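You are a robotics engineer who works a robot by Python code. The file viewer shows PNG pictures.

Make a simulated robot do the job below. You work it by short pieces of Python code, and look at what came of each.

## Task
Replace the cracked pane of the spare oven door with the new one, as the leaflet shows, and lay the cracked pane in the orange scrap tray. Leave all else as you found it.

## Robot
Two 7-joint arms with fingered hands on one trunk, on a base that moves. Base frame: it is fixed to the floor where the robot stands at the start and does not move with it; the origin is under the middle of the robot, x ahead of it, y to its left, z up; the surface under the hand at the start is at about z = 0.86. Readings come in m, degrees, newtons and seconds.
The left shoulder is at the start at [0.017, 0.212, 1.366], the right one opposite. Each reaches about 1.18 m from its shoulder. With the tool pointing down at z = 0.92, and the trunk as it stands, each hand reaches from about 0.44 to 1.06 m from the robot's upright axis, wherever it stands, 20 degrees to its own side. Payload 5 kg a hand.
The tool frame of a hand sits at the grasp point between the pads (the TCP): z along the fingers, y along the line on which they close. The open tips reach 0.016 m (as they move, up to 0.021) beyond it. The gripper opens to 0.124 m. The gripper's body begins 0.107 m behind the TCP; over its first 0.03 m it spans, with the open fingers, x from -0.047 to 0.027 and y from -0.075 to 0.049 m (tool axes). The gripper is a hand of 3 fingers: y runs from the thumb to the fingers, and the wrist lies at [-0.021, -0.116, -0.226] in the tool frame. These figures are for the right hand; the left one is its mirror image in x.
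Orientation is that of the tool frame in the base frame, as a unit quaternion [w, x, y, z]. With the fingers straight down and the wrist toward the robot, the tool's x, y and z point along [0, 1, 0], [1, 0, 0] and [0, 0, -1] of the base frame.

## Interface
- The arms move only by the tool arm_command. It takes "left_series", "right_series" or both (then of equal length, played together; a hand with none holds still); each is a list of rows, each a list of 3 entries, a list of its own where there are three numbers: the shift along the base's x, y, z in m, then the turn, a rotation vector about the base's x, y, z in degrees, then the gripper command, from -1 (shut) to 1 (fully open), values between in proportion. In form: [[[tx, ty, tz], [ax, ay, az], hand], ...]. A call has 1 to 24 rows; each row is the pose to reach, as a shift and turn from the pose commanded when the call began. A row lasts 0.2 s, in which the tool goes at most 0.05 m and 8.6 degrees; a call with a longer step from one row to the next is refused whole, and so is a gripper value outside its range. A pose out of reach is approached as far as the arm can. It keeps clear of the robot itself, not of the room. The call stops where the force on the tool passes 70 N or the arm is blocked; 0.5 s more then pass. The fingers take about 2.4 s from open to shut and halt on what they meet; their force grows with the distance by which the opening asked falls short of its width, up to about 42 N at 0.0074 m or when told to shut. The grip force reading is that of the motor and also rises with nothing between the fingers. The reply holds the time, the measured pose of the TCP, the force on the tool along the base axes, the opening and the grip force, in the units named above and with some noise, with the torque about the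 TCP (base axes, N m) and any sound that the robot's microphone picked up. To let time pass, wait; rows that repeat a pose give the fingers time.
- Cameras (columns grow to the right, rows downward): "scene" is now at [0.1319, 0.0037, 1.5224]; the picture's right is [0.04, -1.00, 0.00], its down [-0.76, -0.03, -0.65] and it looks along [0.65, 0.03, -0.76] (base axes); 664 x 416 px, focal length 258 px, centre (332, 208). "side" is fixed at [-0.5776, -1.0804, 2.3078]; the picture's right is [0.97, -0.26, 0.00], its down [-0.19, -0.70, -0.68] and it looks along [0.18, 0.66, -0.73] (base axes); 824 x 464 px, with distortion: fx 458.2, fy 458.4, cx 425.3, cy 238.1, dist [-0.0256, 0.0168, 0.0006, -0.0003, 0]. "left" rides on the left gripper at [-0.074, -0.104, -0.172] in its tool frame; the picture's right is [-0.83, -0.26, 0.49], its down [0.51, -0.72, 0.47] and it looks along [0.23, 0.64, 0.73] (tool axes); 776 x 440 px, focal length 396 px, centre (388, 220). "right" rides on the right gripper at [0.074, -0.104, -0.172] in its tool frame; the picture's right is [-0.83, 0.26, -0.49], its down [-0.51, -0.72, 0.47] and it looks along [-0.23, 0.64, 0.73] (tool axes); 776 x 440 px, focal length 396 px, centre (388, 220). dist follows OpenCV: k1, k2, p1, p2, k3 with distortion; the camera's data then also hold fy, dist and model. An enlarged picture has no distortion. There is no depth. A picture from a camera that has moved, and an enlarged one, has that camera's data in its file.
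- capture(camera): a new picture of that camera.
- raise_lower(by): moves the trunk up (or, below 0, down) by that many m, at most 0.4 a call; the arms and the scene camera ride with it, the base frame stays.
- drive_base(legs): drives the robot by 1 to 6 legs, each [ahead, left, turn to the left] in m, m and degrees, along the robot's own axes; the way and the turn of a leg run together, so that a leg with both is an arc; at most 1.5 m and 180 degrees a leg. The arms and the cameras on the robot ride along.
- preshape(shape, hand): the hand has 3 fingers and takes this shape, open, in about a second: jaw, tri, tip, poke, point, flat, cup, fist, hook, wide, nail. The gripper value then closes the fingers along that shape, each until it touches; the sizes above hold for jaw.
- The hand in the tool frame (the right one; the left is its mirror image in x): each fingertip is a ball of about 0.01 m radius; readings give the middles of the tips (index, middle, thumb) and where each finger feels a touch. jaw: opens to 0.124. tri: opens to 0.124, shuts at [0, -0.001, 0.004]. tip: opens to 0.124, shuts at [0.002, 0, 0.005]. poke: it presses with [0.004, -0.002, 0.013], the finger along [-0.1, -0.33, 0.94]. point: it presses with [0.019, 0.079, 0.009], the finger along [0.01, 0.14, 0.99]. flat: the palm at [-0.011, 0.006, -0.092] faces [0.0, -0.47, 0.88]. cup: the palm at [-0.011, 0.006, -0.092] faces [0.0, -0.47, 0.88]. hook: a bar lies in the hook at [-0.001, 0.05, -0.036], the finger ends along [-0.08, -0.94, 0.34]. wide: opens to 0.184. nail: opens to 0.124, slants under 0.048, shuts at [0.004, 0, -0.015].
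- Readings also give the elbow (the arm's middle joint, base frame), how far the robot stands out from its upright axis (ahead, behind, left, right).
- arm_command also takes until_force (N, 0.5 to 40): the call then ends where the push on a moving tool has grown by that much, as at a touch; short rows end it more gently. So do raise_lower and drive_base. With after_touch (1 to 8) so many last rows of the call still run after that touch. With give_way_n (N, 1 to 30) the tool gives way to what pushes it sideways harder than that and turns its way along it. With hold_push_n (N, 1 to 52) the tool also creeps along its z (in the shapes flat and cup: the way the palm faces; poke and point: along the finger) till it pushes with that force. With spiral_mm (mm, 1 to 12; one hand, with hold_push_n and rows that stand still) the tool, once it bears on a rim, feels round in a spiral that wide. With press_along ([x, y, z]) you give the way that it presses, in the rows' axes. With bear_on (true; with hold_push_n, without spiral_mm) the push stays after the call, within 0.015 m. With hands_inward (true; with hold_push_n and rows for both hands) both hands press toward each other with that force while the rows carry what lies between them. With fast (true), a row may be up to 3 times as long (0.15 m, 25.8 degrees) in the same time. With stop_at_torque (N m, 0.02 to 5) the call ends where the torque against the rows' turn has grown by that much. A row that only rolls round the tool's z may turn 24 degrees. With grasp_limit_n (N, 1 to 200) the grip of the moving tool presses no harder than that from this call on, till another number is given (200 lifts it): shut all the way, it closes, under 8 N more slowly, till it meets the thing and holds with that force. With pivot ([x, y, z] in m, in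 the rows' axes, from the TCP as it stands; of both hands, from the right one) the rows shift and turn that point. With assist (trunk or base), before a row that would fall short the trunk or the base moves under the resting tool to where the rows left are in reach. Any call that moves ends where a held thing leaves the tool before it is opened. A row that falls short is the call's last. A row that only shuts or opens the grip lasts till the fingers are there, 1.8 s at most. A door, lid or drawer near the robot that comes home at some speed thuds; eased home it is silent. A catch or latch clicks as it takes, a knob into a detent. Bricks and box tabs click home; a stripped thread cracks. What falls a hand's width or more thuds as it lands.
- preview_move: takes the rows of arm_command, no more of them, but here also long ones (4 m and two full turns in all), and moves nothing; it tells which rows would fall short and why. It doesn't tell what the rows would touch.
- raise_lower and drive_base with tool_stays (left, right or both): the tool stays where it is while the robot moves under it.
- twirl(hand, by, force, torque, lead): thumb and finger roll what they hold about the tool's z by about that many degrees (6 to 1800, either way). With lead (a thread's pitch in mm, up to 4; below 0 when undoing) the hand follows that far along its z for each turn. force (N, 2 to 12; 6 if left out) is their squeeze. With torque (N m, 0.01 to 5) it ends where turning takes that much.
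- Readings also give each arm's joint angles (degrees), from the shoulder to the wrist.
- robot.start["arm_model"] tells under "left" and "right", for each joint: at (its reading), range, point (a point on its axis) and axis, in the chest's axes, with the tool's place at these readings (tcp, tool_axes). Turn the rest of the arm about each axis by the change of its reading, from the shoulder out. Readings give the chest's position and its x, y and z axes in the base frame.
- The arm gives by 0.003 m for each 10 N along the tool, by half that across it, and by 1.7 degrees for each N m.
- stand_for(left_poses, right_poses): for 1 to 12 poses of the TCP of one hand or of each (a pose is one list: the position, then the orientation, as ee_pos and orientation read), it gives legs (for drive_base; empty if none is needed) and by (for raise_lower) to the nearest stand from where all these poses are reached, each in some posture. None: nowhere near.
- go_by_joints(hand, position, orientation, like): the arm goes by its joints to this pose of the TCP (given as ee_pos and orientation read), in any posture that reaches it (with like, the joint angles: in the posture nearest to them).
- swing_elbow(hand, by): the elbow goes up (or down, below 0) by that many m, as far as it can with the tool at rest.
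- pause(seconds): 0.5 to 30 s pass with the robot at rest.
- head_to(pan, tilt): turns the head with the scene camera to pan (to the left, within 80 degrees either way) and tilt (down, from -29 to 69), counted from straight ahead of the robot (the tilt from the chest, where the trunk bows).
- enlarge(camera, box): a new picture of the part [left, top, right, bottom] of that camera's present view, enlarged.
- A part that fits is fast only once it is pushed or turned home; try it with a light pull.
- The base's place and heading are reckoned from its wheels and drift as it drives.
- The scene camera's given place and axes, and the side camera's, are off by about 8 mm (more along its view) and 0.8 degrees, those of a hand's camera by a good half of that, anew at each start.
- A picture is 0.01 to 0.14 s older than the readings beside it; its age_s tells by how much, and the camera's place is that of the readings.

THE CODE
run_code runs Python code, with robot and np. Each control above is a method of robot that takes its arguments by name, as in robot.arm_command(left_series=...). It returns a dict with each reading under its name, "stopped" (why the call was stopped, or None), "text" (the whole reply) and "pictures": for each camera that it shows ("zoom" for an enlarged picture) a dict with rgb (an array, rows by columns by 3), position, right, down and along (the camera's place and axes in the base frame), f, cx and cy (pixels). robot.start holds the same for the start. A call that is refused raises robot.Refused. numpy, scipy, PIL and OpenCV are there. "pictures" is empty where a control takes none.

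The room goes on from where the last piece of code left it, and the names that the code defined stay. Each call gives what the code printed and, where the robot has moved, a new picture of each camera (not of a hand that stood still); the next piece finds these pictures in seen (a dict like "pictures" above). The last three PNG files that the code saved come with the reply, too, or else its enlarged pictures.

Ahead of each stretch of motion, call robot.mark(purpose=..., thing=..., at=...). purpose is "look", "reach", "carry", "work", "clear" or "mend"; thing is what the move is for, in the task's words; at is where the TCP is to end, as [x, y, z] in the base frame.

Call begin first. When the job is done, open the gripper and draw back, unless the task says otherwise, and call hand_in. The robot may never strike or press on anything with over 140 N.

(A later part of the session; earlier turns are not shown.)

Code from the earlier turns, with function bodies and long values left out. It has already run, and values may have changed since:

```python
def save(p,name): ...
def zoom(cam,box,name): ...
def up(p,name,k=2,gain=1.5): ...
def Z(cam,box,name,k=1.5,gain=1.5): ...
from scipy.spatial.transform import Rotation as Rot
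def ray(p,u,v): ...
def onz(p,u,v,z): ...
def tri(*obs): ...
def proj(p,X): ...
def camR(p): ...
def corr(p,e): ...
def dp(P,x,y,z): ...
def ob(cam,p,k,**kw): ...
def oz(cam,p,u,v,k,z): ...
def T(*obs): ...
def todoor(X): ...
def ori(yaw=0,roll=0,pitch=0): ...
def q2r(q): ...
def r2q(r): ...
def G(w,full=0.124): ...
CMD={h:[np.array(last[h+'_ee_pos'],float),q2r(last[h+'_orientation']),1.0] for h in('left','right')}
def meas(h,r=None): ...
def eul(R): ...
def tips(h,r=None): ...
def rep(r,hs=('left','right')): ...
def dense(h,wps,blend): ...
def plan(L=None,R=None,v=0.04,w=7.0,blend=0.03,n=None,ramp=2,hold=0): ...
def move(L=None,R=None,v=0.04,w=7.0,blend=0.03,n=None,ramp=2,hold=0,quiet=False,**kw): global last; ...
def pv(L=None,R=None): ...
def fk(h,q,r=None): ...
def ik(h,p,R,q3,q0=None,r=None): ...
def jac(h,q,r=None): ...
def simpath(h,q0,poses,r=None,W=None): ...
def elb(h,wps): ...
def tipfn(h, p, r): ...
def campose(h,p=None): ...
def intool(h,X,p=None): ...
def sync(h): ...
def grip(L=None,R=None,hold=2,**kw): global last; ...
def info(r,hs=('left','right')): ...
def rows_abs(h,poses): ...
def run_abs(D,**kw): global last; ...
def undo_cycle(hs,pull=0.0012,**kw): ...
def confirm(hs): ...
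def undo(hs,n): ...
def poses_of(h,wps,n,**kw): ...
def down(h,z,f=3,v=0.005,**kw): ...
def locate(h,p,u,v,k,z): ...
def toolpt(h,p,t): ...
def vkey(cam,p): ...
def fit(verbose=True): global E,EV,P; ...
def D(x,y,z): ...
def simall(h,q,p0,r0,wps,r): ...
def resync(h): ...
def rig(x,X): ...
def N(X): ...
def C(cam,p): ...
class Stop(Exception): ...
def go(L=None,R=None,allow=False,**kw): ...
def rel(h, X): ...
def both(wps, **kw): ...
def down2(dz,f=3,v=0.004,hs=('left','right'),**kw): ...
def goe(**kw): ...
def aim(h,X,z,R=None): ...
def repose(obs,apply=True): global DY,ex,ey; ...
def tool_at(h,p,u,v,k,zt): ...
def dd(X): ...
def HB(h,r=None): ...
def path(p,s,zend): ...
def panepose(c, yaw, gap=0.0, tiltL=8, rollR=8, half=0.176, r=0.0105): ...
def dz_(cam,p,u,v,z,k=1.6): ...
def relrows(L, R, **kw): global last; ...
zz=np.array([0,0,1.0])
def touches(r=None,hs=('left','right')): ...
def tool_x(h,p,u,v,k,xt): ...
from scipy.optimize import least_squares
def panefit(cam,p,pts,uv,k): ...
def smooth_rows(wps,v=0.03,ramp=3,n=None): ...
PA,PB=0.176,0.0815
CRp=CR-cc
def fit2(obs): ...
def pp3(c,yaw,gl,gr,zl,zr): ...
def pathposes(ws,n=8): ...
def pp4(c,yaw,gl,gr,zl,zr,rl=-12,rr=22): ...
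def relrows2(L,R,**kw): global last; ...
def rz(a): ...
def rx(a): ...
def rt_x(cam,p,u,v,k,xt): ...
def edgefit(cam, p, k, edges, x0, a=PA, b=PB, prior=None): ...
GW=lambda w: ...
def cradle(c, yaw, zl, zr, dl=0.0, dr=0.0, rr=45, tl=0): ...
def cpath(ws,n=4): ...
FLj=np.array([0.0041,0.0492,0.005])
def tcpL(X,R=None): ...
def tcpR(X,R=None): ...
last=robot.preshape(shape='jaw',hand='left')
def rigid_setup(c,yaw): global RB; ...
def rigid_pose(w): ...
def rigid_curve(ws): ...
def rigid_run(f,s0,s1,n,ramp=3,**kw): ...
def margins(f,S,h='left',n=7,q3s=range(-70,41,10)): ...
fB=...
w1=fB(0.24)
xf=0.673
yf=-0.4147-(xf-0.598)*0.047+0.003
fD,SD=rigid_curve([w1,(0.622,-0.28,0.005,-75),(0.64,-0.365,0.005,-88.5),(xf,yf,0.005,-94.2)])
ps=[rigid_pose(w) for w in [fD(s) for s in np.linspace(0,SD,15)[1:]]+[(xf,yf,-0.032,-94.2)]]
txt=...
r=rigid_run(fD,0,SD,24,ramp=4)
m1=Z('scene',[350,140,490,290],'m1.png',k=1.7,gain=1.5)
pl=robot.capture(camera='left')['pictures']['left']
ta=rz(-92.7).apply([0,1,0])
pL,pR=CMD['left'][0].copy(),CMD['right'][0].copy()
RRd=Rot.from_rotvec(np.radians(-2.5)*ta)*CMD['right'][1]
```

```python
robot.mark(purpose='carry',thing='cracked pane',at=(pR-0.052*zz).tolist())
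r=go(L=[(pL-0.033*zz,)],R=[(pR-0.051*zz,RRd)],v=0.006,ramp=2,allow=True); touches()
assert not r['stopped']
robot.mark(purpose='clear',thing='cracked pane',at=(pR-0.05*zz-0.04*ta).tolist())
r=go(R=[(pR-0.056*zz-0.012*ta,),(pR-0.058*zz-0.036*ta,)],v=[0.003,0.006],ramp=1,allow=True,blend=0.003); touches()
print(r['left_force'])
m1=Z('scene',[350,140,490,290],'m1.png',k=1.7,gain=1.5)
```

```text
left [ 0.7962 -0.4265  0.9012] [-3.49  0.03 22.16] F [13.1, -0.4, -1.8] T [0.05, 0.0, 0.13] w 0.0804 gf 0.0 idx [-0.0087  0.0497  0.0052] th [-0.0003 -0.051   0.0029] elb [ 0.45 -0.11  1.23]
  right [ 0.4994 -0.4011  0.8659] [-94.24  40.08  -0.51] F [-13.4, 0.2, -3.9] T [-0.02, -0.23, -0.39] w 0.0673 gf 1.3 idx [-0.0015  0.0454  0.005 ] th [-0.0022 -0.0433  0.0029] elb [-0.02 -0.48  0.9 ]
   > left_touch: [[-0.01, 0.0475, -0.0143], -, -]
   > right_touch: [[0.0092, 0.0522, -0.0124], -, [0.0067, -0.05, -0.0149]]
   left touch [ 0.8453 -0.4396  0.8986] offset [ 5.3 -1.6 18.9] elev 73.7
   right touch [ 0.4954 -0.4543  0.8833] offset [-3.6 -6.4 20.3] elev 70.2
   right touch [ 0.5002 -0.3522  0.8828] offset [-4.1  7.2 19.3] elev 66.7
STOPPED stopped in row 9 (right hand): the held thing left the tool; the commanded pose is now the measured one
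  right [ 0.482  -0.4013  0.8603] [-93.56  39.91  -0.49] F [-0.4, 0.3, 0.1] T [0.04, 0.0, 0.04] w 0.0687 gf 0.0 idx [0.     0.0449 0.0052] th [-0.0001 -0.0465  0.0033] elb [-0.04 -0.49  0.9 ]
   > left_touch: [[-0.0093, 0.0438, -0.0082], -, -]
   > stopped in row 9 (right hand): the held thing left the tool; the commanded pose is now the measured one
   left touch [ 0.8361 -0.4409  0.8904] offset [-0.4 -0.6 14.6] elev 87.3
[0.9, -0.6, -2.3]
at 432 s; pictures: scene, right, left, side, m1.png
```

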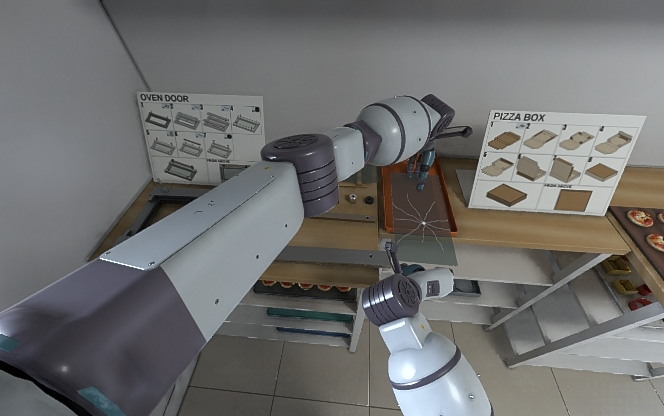

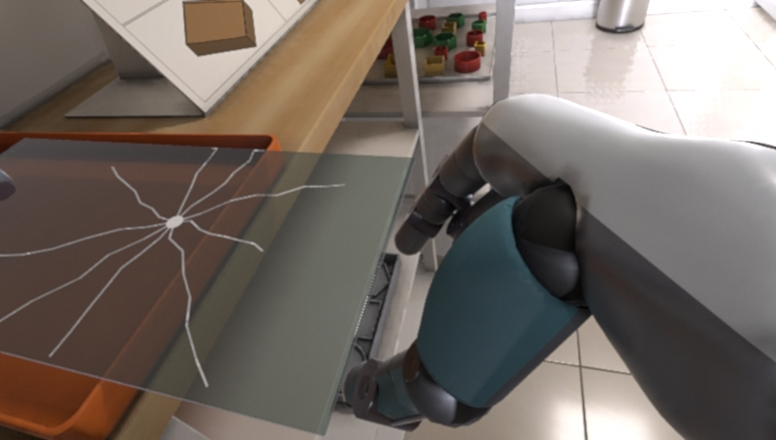

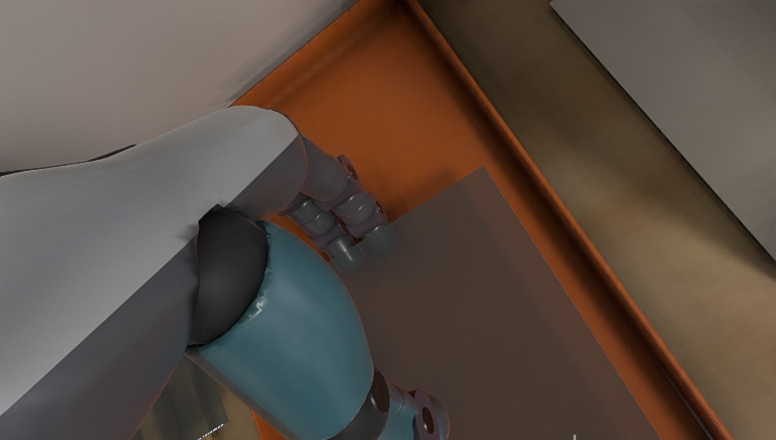

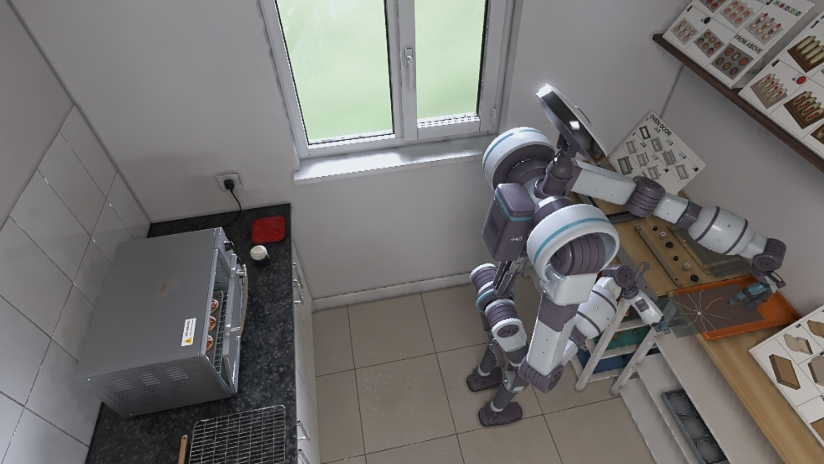

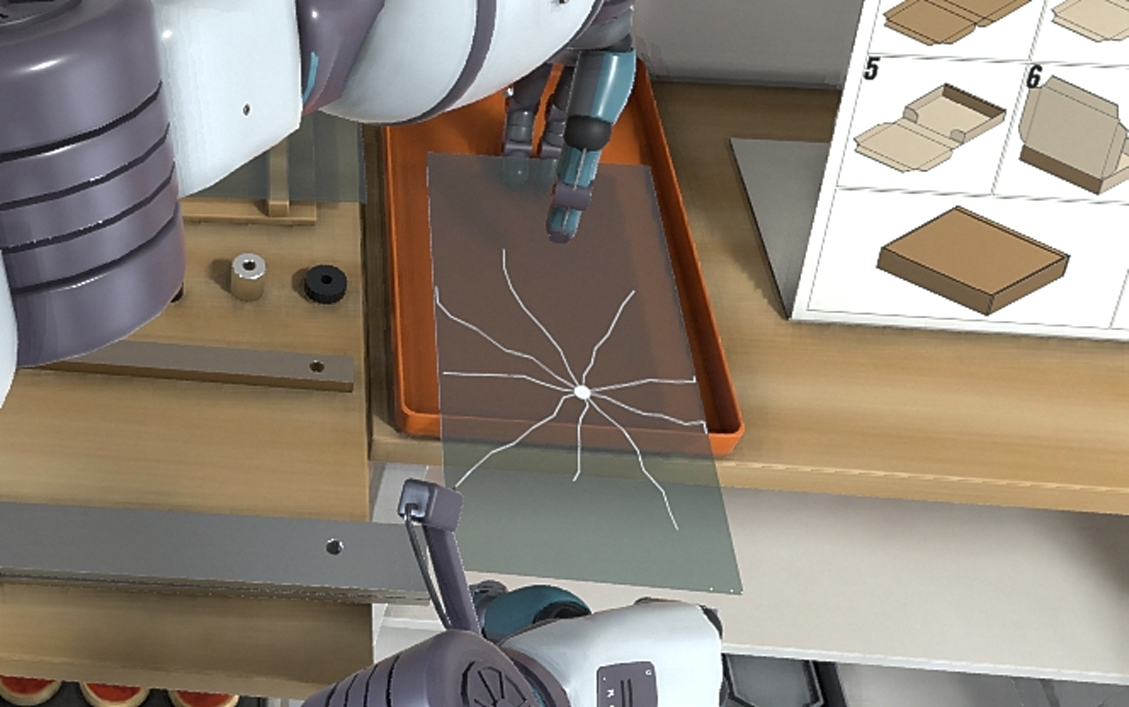

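```python
resync('right')
f0_=CMD['left'][0]+CMD['left'][1].apply(FLj); RLt=ori(-3.5,0,16)
robot.mark(purpose='clear',thing='cracked pane',at=[0.80,-0.40,0.96])
w1_=(f0_+0.012*ta-0.001*zz-CMD['left'][1].apply(FLj),CMD['left'][1]); w2_=(f0_+0.026*ta-0.001*zz-RLt.apply(FLj),RLt)
r=goe(L=[w1_,w2_],v=0.003,w=1.5,ramp=1,blend=0.003); touches()
m2=Z('left',[270,100,640,400],'m2.png',k=1.4,gain=2.2)
m3=Z('right',[0,100,440,440],'m3.png',k=1.6,gain=1.8)
m1=Z('scene',[350,140,490,290],'m1.png',k=1.7,gain=1.5)
```

```text
left [ 0.8162 -0.4275  0.8947] [-3.66  0.22 16.41] F [0.3, 1.0, -0.9] T [0.02, 0.0, -0.01] w 0.0815 gf 0.1 idx [-0.0087  0.0497  0.0052] th [-0.0003 -0.051   0.0029] elb [ 0.45 -0.11  1.22]
at 434 s; pictures: scene, left, side, m2.png, m3.png, m1.png
```

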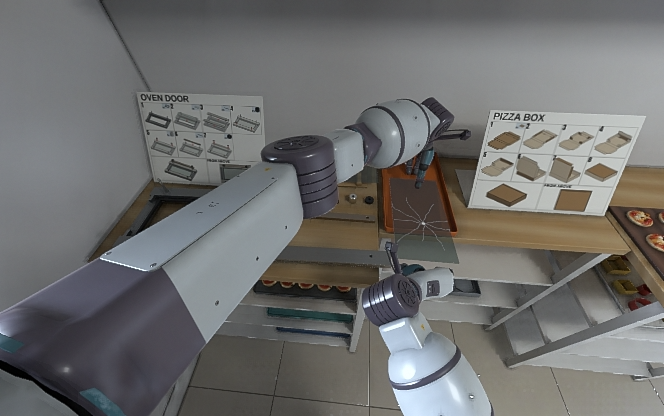

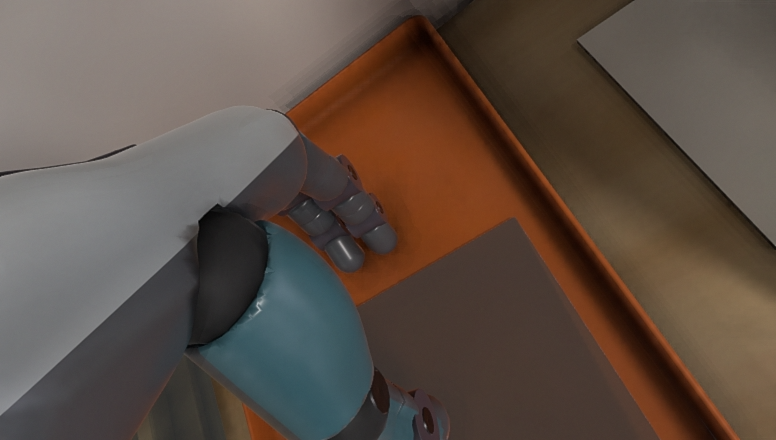

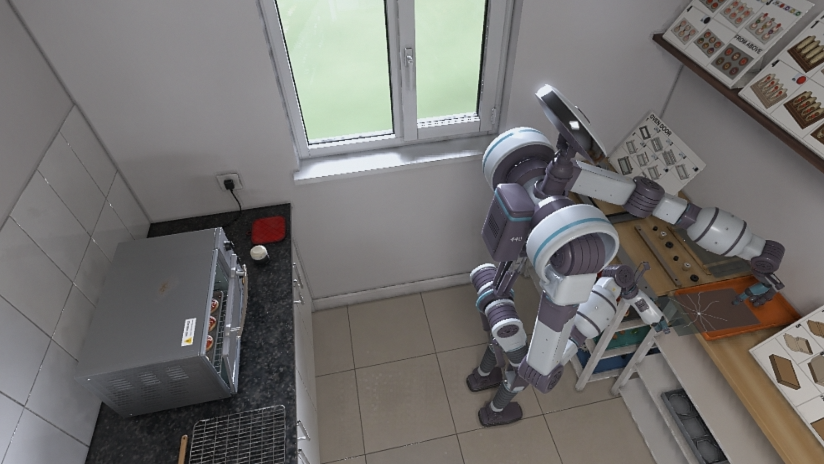

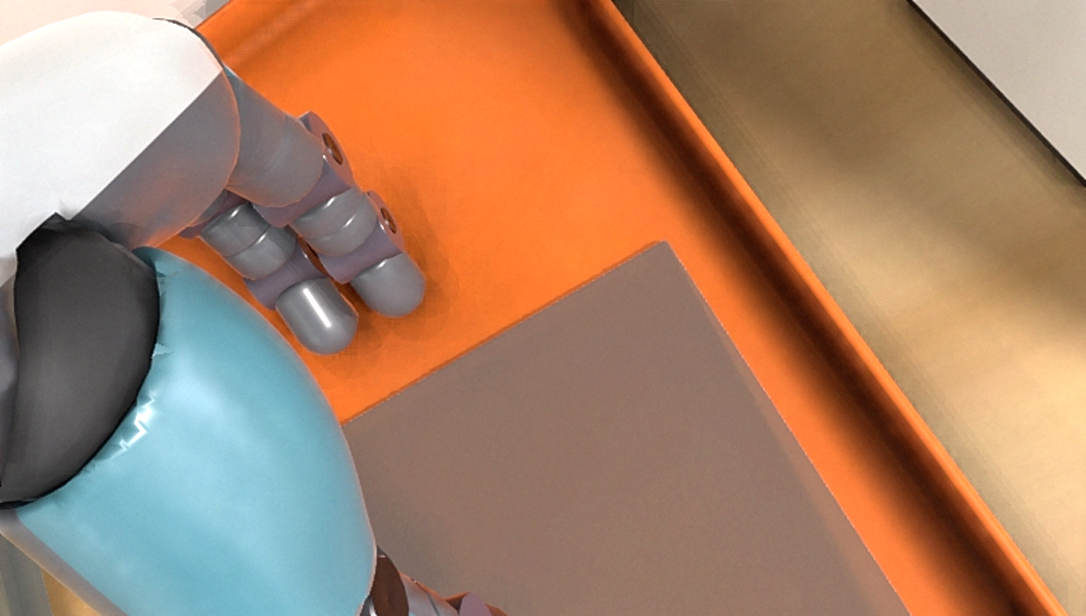

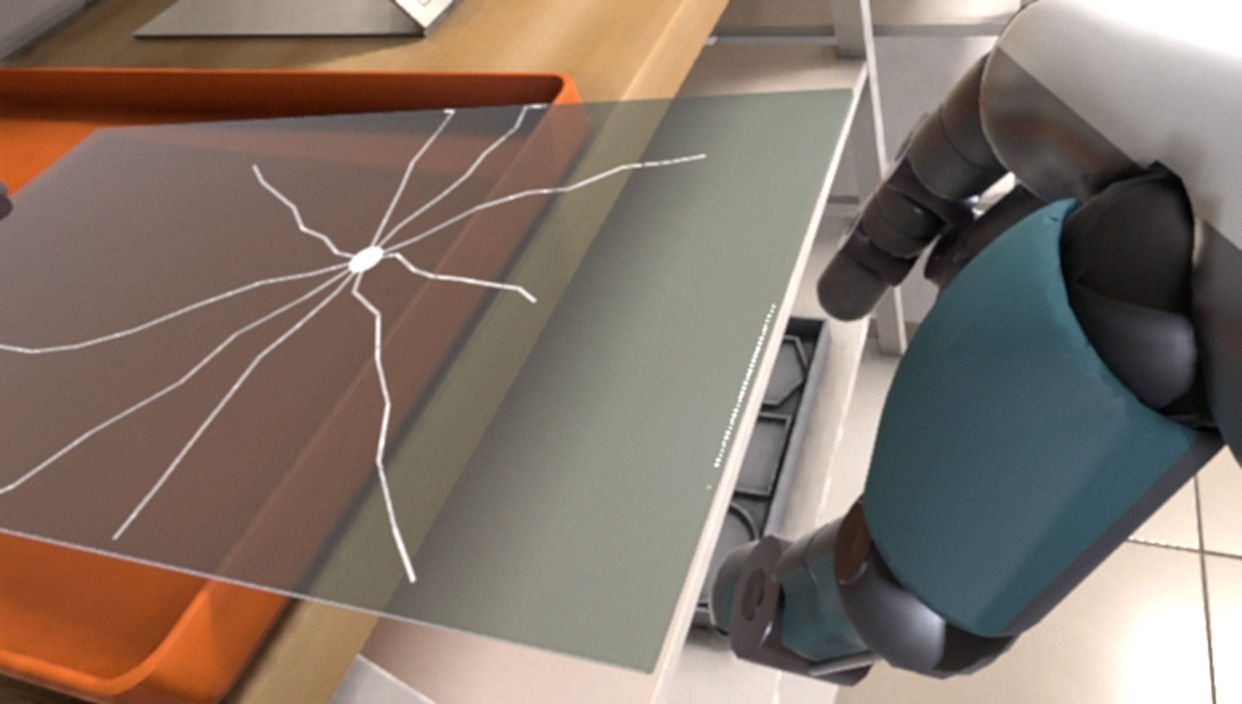

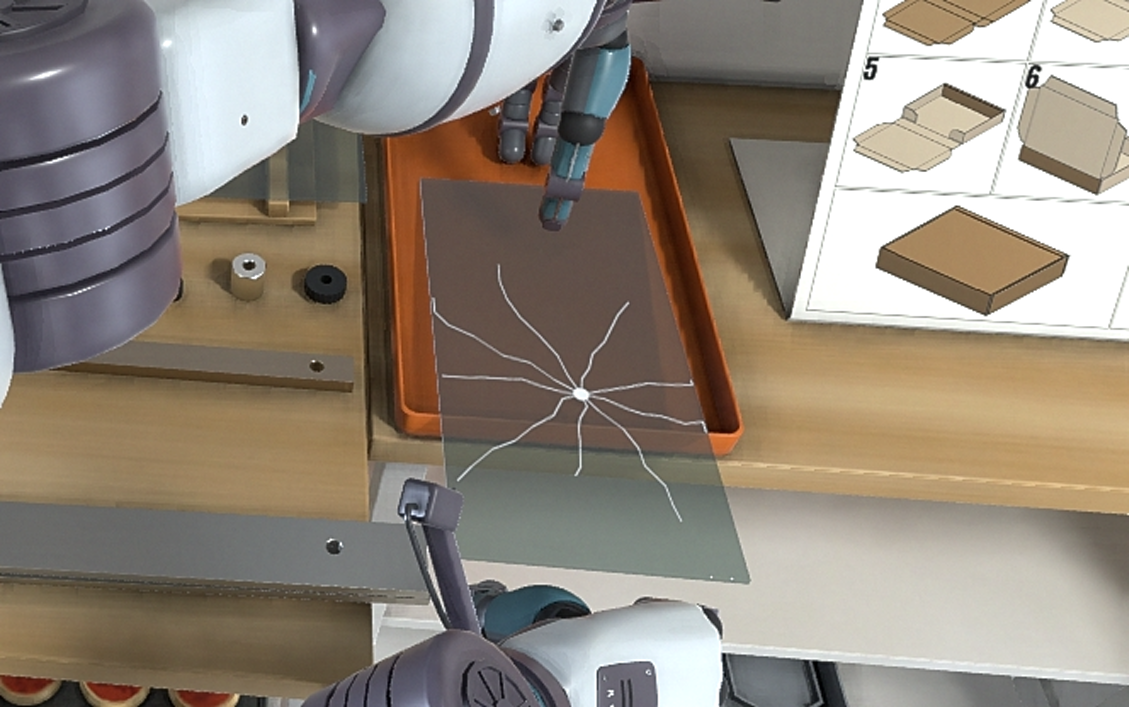

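```python
obsR=[(CRp[0],(366,259)),(CRp[1],(705,156)),(CRp[2],(535,300)),(CRp[3],(413,580)),([PB,-PA,0],(850,88)),([-PB,-PA,0],(653,672)),([PB,PA,0],(97,130))]
obsS=[(CRp[0],(581,394)),([-PB,PA,0],(420,178)),([PB,PA,0],(638,192)),([PB,-PA,0],(749,581))]
def fit3(obs,x0):
    def res(x):
        Rp=Rot.from_euler('ZXY',x[3:6],degrees=True); out=[]
        for cam,p,k,o in obs:
            pc=C(cam,p)
            for q,uv in o:
                w=Rp.apply(q)+x[:3]; out+=list((proj(pc,w)*k-uv)/k/pc['f']*np.linalg.norm(w-pc['position'])*1000)
        return np.array(out)
    s=least_squares(res,np.array(x0,float),x_scale=[.001]*3+[.3]*3); return s.x.round(4),np.sqrt(np.mean(s.fun**2)).round(2)
for ob in ([('right',m3,1.6,obsR)],[('right',m3,1.6,obsR),('scene',m1,1.7,obsS),('left',m2,1.4,[([PB,PA,0],(664,241))])]):
    x,e=fit3(ob,[0.665,-0.415,0.88,-92.7,-4,0]); Rp=Rot.from_euler('ZXY',x[3:],degrees=True); print(x,e,'near end',(x[:3]+Rp.apply([0,-PA,0])).round(4),'far end',(x[:3]+Rp.apply([0,PA,0])).round(4),'at rim',(x[:3]+Rp.apply([0,-(x[0]-0.593),0])).round(4))
print('rim NR corner',T(('right',m3,568,74,1.6),('scene',m1,742,432,1.7)),'NL',T(('right',m3,110,686,1.6),('scene',m1,405,412,1.7)))
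NPc=np.array([0.877,-0.1255,0]); NPy=-1.0; na=rz(NPy).apply([0,1,0]); nb=rz(NPy).apply([1,0,0])
RLn=ori(NPy+90,0,14); fl=NPc+(PA-0.03)*na; fl[2]=0.93
Lw=[(CMD['left'][0]+[-0.01,0.005,0.05],CMD['left'][1]),(np.array([0.82,-0.25,0.955]),ori(35,0,15)),(tcpL(fl,RLn),RLn)]
pv(L=Lw); elb('left',Lw)
```

```text
[  0.6626  -0.4176   0.8824 -93.527   -5.5768  -0.1874] 1.13 near end [ 0.4878 -0.4068  0.8995] far end [ 0.8374 -0.4284  0.8653] at rim [ 0.5935 -0.4133  0.8892]
[  0.6619  -0.4177   0.8828 -93.5579  -5.6068  -0.1463] 1.37 near end [ 0.4871 -0.4068  0.9   ] far end [ 0.8367 -0.4286  0.8656] at rim [ 0.5935 -0.4134  0.8895]
rim NR corner (array([ 0.5961, -0.5223,  0.8822]), [0.0006, 0.0006]) NL (array([ 0.5902, -0.3081,  0.8986]), [0.0, 0.0])
every row is in reach
left fingertips at the last pose, as now bent (base frame): [[0.891, 0.02, 0.928], [0.867, 0.022, 0.928], [0.881, -0.076, 0.954]]
   left [ 82. -10. -83.  41.  55. -70.  51.] elbow [ 0.461 -0.086  1.234] wrist [ 0.765 -0.402  1.171]
   left [ 83.  -8. -83.  45.  55. -72.  53.] elbow [ 0.468 -0.07   1.243] wrist [ 0.76  -0.4    1.196]
   left [ 83.   2. -83.  57.  52. -80.  73.] elbow [0.477 0.009 1.237] wrist [ 0.759 -0.331  1.2  ]
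   left [ 82.   9. -81.  63.  50. -87.  90.] elbow [0.474 0.071 1.233] wrist [ 0.764 -0.263  1.203]
   left [ 82.  13. -78.  59.  50. -94. 106.] elbow [0.469 0.107 1.231] wrist [ 0.807 -0.177  1.198]
   left [ 82.  15. -75.  48.  50. -98. 120.] elbow [0.469 0.119 1.235] wrist [ 0.861 -0.084  1.194]
at 434 s; pictures: scene, side
```

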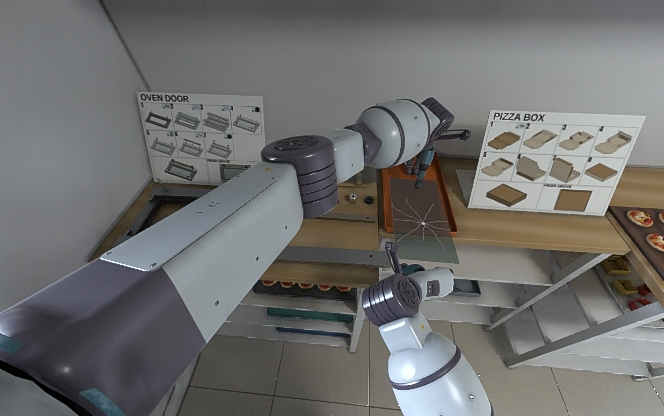

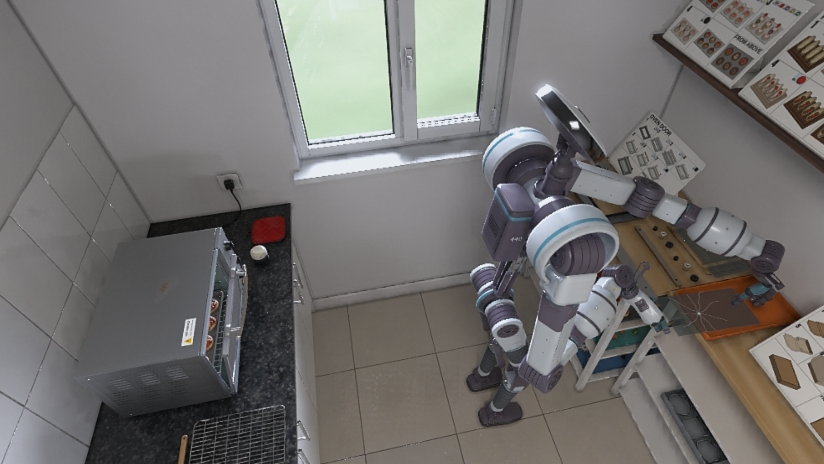

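```python
RRp=ori(-93.2,9,0); tb=rz(-93.0).apply([0,1,0])
def onl(x,z): return np.array([x,-0.4068+(x-0.487)*tb[1]/tb[0],z])
Rw=[(tcpR(onl(0.462,0.872),CMD['right'][1]),CMD['right'][1],G(0.07)),(tcpR(onl(0.463,0.893),ori(-93.2,28,0)),ori(-93.2,28,0),G(0.07)),(tcpR(onl(0.468,0.898),RRp),RRp,G(0.07))]
Pw=[(tcpR(onl(x,z),RRp),RRp) for x,z in ((0.56,0.8935),(0.572,0.9005),(0.598,0.9003))]
pv(R=[w[:2] for w in Rw]+Pw)
robot.mark(purpose='reach',thing='cracked pane',at=Rw[-1][0].tolist())
r=goe(L=Lw,R=Rw,v=0.04,w=7,blend=0.012)
robot.mark(purpose='work',thing='cracked pane',at=Pw[-1][0].tolist())
r=goe(R=Pw,v=[0.012,0.005,0.005],ramp=2,blend=0.004); touches(); print([l for l in r['text'].split('\n') if 'sound' in l or 'heard' in l])
m1=Z('scene',[350,140,490,290],'m1.png',k=1.7,gain=1.5)
```

```text
right hand would fall short: row 3, 5, 6 (row 3: the arm would meet the robot's body; short by 0.002 m and 4.0 degrees; the last pose is in reach with the trunk moved by -0.05 m; with assist the robot looks for a place from which the rows are in reach)
right fingertips at the last pose, as now bent (base frame): [[0.595, -0.457, 0.901], [0.576, -0.407, 0.961], [0.599, -0.367, 0.903]]
  left [ 0.8777 -0.0352  0.9453] [86.59  0.17 14.57] F [0.5, 0.5, -0.3] T [0.01, -0.02, -0.01] w 0.0814 gf 0.0 idx [-0.0087  0.0497  0.0052] th [-0.0003 -0.051   0.0029] elb [0.47 0.12 1.23]
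  right [ 0.4642 -0.4051  0.9025] [-92.98  13.45  -0.13] F [0.3, 0.4, 0.3] T [-0.02, -0.02, 0.0] w 0.0685 gf 0.0 idx [0.     0.0449 0.0052] th [-0.0001 -0.0465  0.0033] elb [ 0.03 -0.36  0.89]
   > right hand out of reach, approached as far as the arm can: row 16 (row 16: the arm would meet the robot's body; short by 0.002 m and 4.0 degrees)
  right [ 0.5951 -0.4126  0.905 ] [-92.98  13.44   0.17] F [-1.4, 0.3, 3.0] T [0.14, 0.04, 0.0] w 0.0698 gf 0.0 idx [0.0002 0.044  0.0044] th [ 0.0016 -0.0457  0.0043] elb [ 0.15 -0.37  0.91]
   > right_touch: [-, -, [-0.0074, -0.0503, 0.0147]]
   right touch [ 0.5947 -0.3618  0.8879] offset [ -6.1   4.9 -12.2] elev -57.2
[]
at 442 s; pictures: scene, right, left, side, m1.png
```

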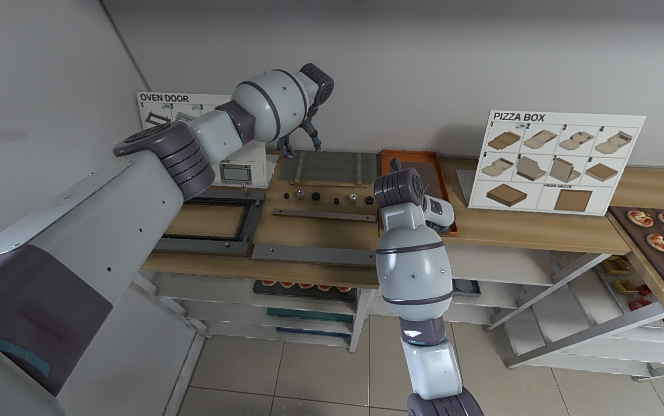

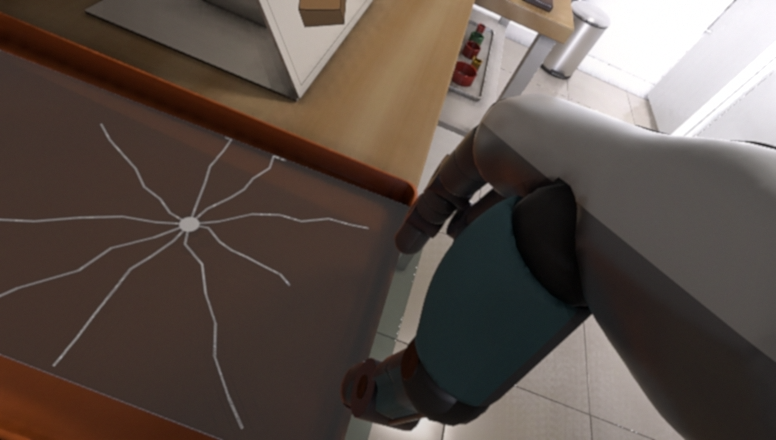

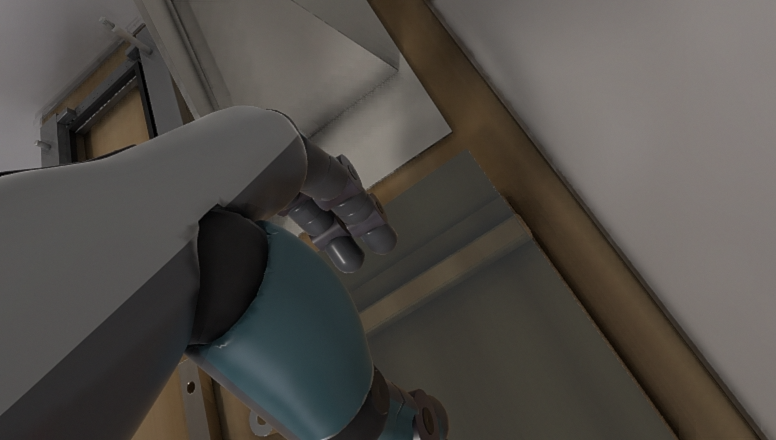

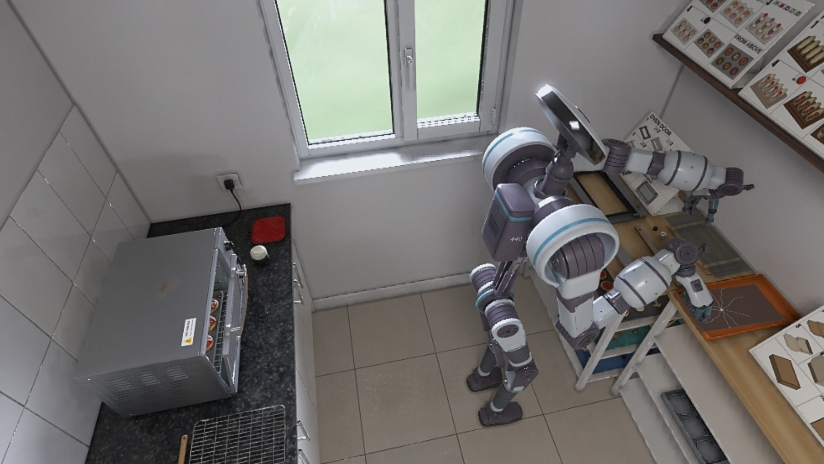

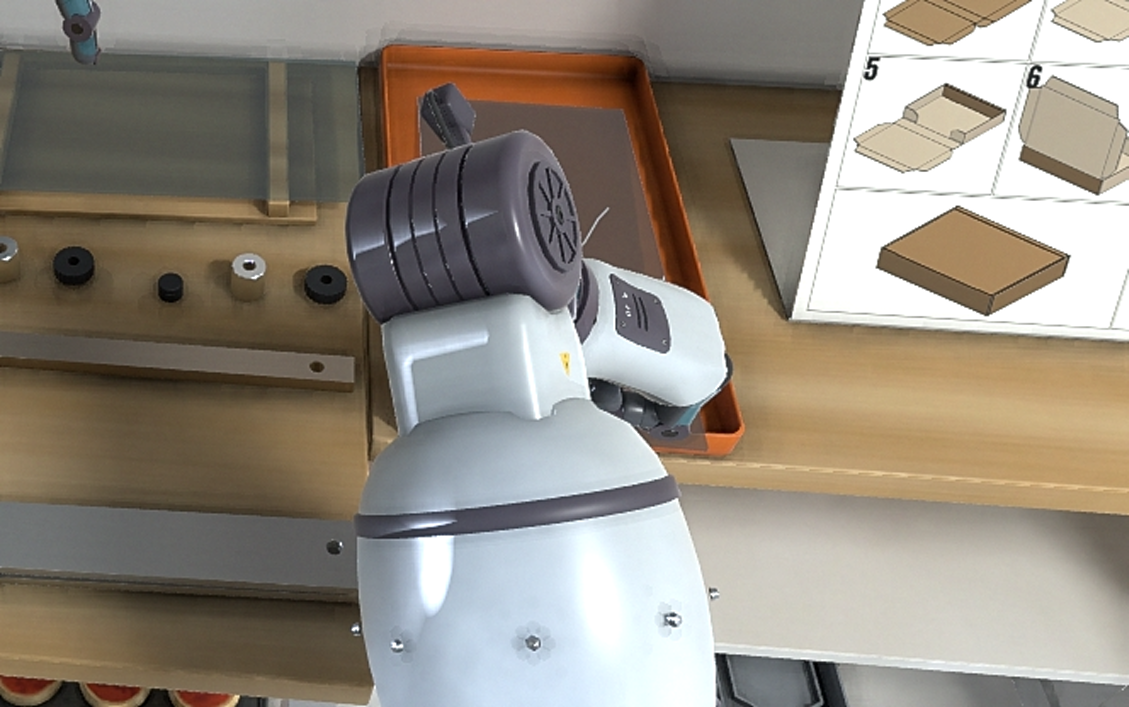

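```python
resync('right')
obsR=[(CRp[0],(189,224)),(CRp[1],(368,228)),(CRp[2],(289,285)),(CRp[3],(241,428))]
m3=Z('right',[300,150,470,440],'m3.png',k=1.6,gain=2.2)
pr=robot.capture(camera='right')['pictures']['right']
x,e=fit3([('right',pr,1,obsR),('scene',m1,1.7,[([PB,PA,0],(623,109))])],[0.76,-0.42,0.877,-93,-3.7,0]); Rp=Rot.from_euler('ZXY',x[3:],degrees=True); print(x,e,'near end',(x[:3]+Rp.apply([0,-PA,0])).round(4))
print(CMD['right'][0],eul(CMD['right'][1]))
```

```text
[  0.7627  -0.424    0.8762 -95.0319  -4.6114  -2.0545] 0.57 near end [ 0.5879 -0.4086  0.8903]
[ 0.5955 -0.4125  0.9044] [-92.98  13.44   0.17]
at 442 s; pictures: m3.png
```

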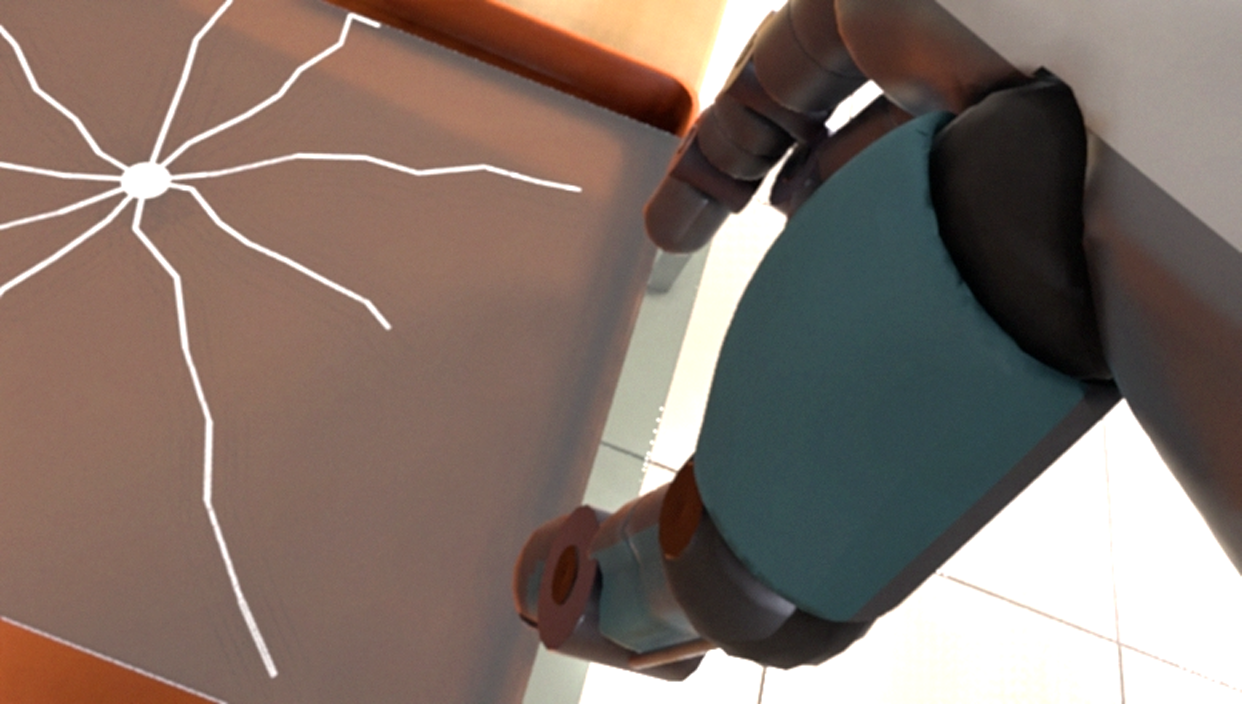

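```python
print(oz('right',m3,662,410,1.6,0.888),oz('right',m3,582,700,1.6,0.888),'corner',oz('right',m3,700,140,1.6,0.888))
p=CMD['right'][0].copy()
robot.mark(purpose='work',thing='cracked pane',at=(p-0.0045*zz).tolist())
r=goe(R=[(p+0.003*zz-0.006*tb,),(p+0.002*zz-0.027*tb,),(p-0.0055*zz-0.030*tb,),(p-0.0055*zz-0.018*tb,),(p-0.0048*zz-0.001*tb,)],v=[0.008,0.012,0.005,0.005,0.004],ramp=1,blend=0.003); touches()
m3=Z('right',[0,50,470,440],'m3.png',k=1.6,gain=2.0)
m1=Z('scene',[350,140,490,290],'m1.png',k=1.7,gain=1.5)
```

```text
[ 0.5854 -0.4116  0.888 ] [ 0.5889 -0.3493  0.888 ] corner [ 0.5909 -0.4952  0.888 ]
  right [ 0.5937 -0.4132  0.8997] [-92.99  13.49  -0.18] F [-2.2, 0.1, -0.5] T [0.04, 0.04, -0.04] w 0.0696 gf 0.1 idx [0.0002 0.044  0.0044] th [ 0.0003 -0.0457  0.0022] elb [ 0.14 -0.37  0.91]
   > right_touch: [[0.004, 0.047, 0.0162], -, [0.002, -0.052, 0.0159]]
   right touch [ 0.5978 -0.4608  0.8859] offset [  6.3  -3.4 -10.6] elev -56.0
   right touch [ 0.601  -0.3619  0.8852] offset [  5.2   6.  -13. ] elev -58.7
at 445 s; pictures: scene, right, side, m3.png, m1.png
```

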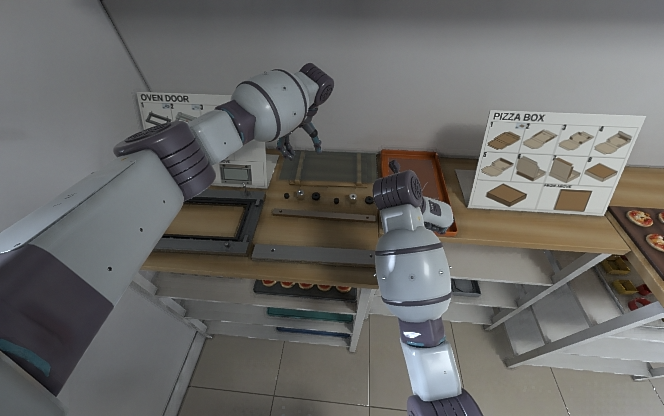

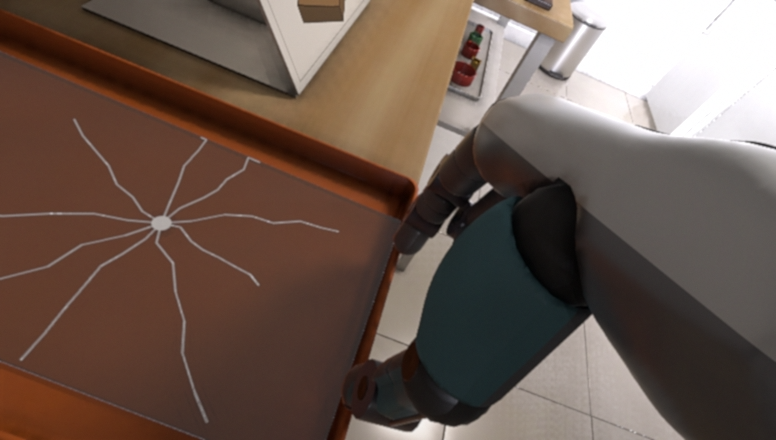

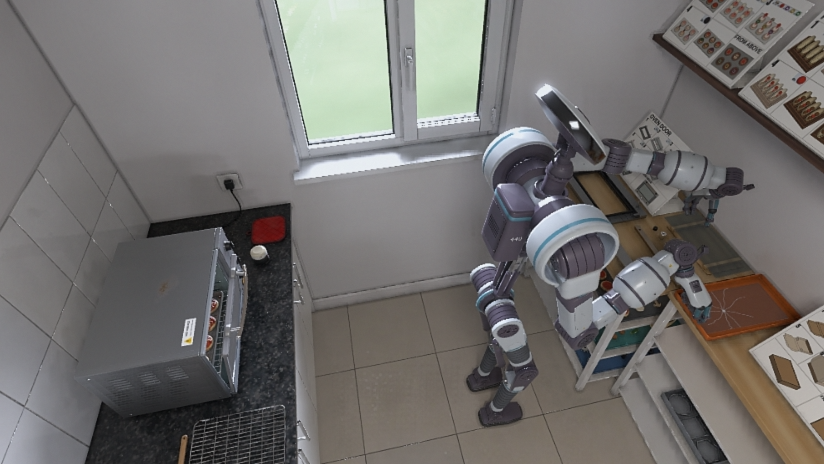

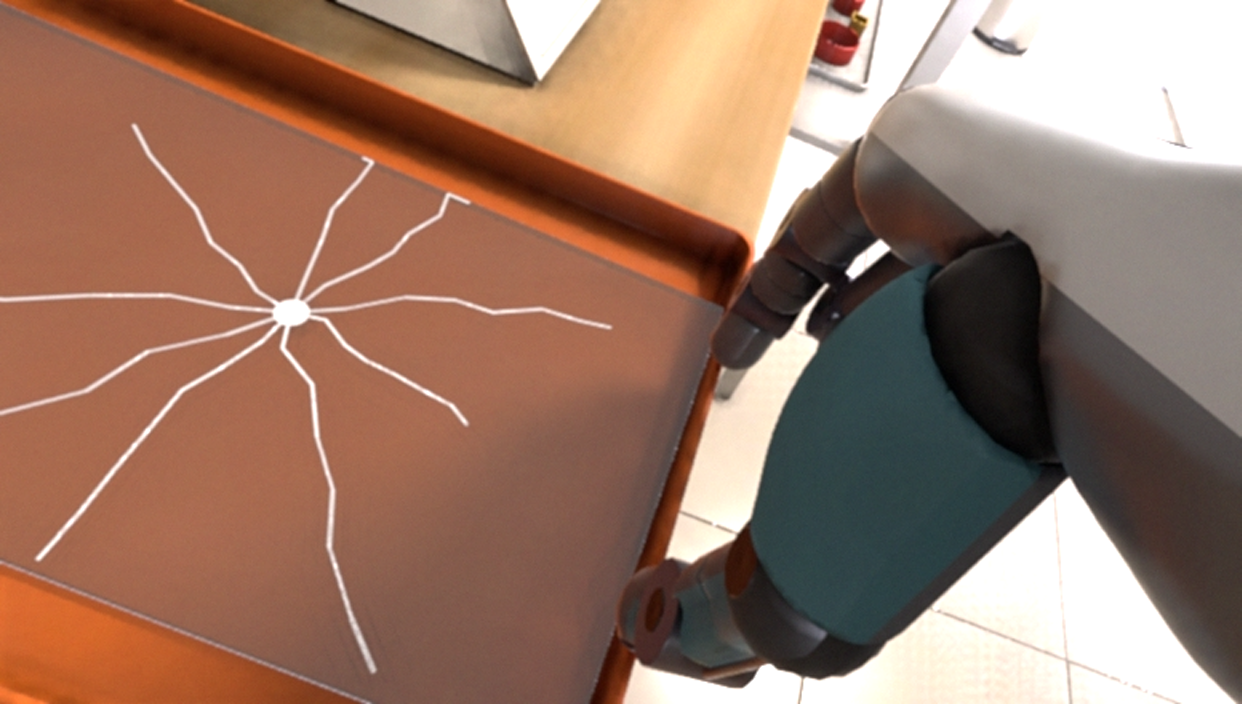

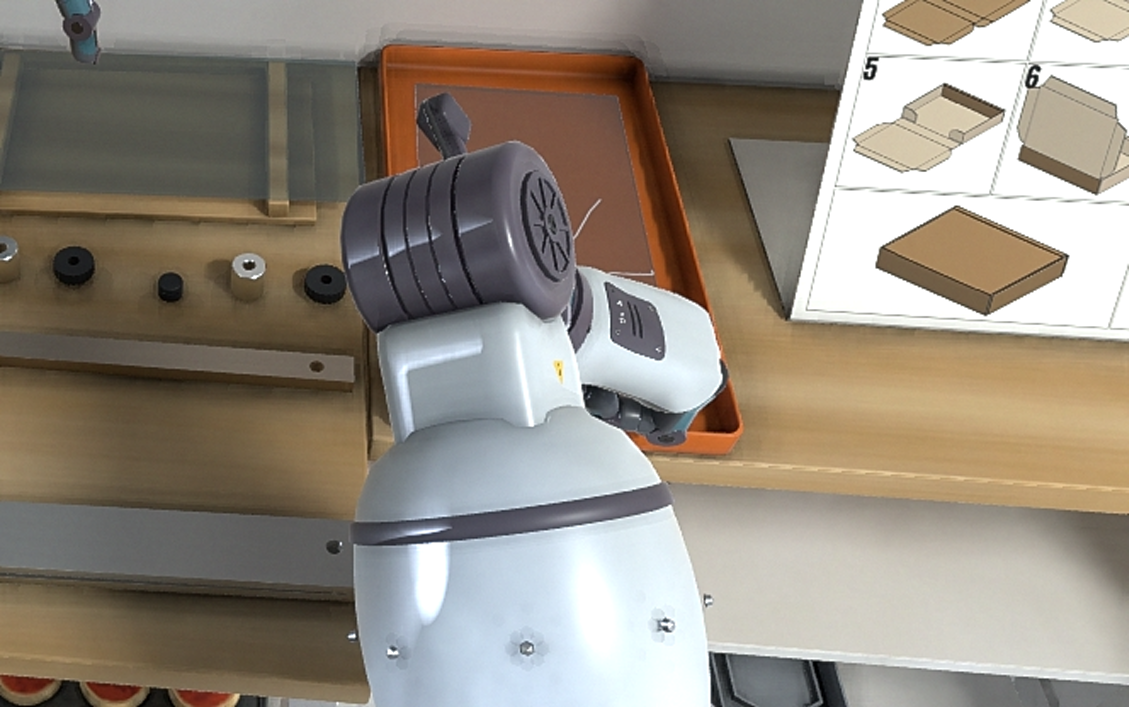

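```python
obsR=[(CRp[0],(291,312)),(CRp[1],(611,327)),(CRp[2],(467,425)),(CRp[3],(374,672)),(CRp[4],(406,297)),(CRp[5],(494,313)),(CRp[6],(542,309)),(CRp[7],(312,385)),(CRp[8],(332,488)),(CRp[9],(329,545))]
for ob in ([('right',m3,1.6,obsR)],[('right',m3,1.6,obsR),('scene',m1,1.7,[([PB,PA,0],(617,97)),([-PB,PA,0],(415,84))])]):
    x,e=fit3(ob,[0.77,-0.42,0.87,-93,-1,0]); Rp=Rot.from_euler('ZXY',x[3:],degrees=True); print(x,e,'near end',(x[:3]+Rp.apply([0,-PA,0])).round(4))
```

```text
[  0.7781  -0.422    0.869  -93.83    -0.0537   0.1361] 0.27 near end [ 0.6025 -0.4102  0.8692]
[  0.7784  -0.4237   0.866  -94.5051  -1.0449  -0.9132] 0.6 near end [ 0.603  -0.4099  0.8692]
at 445 s; pictures: none, as the robot has not moved
```

```python
p=CMD['right'][0].copy(); RT=ori(-2.7,-10,0)
def tw(y,z): return tcpR([0.812+(y+0.53)*0.047,y,z],RT)
A=[(p+0.012*zz-0.003*tb,CMD['right'][1]),(np.array([0.66,-0.44,0.94]),ori(-60,5,0)),(tw(-0.508,0.925),RT),(tw(-0.510,0.8845),RT)]
B=[(tw(-0.546,0.8845),RT)]
pv(R=A+B); elb('right',A+B)
robot.mark(purpose='reach',thing='orange scrap tray',at=A[-1][0].tolist())
r=goe(R=A,v=[0.02,0.04,0.04,0.012],w=8,blend=0.015); touches()
print([(campose('right')[0]+campose('right')[1].apply(t)).round(4) for t in r['right_fingertips']])
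assert np.linalg.norm(r['right_force'])<3 and abs(eul(campose('right')[1])[1]+10)<2
robot.mark(purpose='work',thing='orange scrap tray',at=B[-1][0].tolist())
r=go(R=B,v=0.005,ramp=2,allow=True); touches()
m1=Z('scene',[350,140,490,290],'m1.png',k=1.7,gain=1.5)
```

```text
every row is in reach
right fingertips at the last pose, as now bent (base frame): [[0.855, -0.548, 0.885], [0.806, -0.548, 0.948], [0.765, -0.544, 0.885]]
   right [  21.   -1.  -11.  112.  -42. -114.   88.] elbow [ 0.145 -0.373  0.909] wrist [ 0.526 -0.294  1.12 ]
   right [  21.   -1.  -11.  112.  -42. -114.   87.] elbow [ 0.146 -0.373  0.909] wrist [ 0.524 -0.293  1.126]
   right [  24.    4.  -11.  112.  -33. -111.   74.] elbow [ 0.172 -0.415  0.918] wrist [ 0.543 -0.325  1.144]
   right [  28.    8.  -11.  110.  -23. -107.   61.] elbow [ 0.2   -0.454  0.932] wrist [ 0.567 -0.36   1.163]
   right [ 34.  17. -13. 100.  -6. -93.  39.] elbow [ 0.239 -0.523  0.967] wrist [ 0.626 -0.419  1.157]
   right [ 43.  23. -17.  86.  12. -78.  12.] elbow [ 0.287 -0.573  1.019] wrist [ 0.699 -0.484  1.155]
   right [ 42.  23. -17.  85.  12. -76.  12.] elbow [ 0.281 -0.571  1.014] wrist [ 0.699 -0.485  1.135]
   right [ 41.  23. -17.  83.  11. -74.  13.] elbow [ 0.277 -0.569  1.009] wrist [ 0.699 -0.486  1.115]
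   right [ 41.  24. -16.  83.  13. -74.  12.] elbow [ 0.274 -0.578  1.012] wrist [ 0.698 -0.504  1.115]
   right [ 41.  25. -16.  82.  14. -73.  10.] elbow [ 0.271 -0.587  1.014] wrist [ 0.697 -0.522  1.115]
  right [ 0.8118 -0.5105  0.8877] [-3.19 -9.82 -0.34] F [-0.7, 0.6, 1.0] T [0.0, 0.03, 0.03] w 0.0691 gf 0.0 idx [0.0002 0.044  0.0044] th [-0.0004 -0.0461  0.0037] elb [ 0.27 -0.57  1.  ]
[array([ 0.8557, -0.5135,  0.8836]), array([ 0.8075, -0.5124,  0.946 ]), array([ 0.7657, -0.509 ,  0.8839])]
  right [ 0.8098 -0.5452  0.8891] [-3.44 -9.65 -0.36] F [-0.2, 1.7, -0.4] T [0.05, 0.02, -0.12] w 0.0705 gf 0.1 idx [0.0002 0.0429 0.0044] th [ 0.0008 -0.0462  0.0044] elb [ 0.27 -0.58  1.01]
   > right_touch: [-, -, [-0.0088, -0.0463, 0.0063]]
   right touch [ 0.7651 -0.5513  0.8843] offset [-0.6 -9.8 -0.2] elev -1.4
at 452 s; pictures: scene, right, side, m1.png
```

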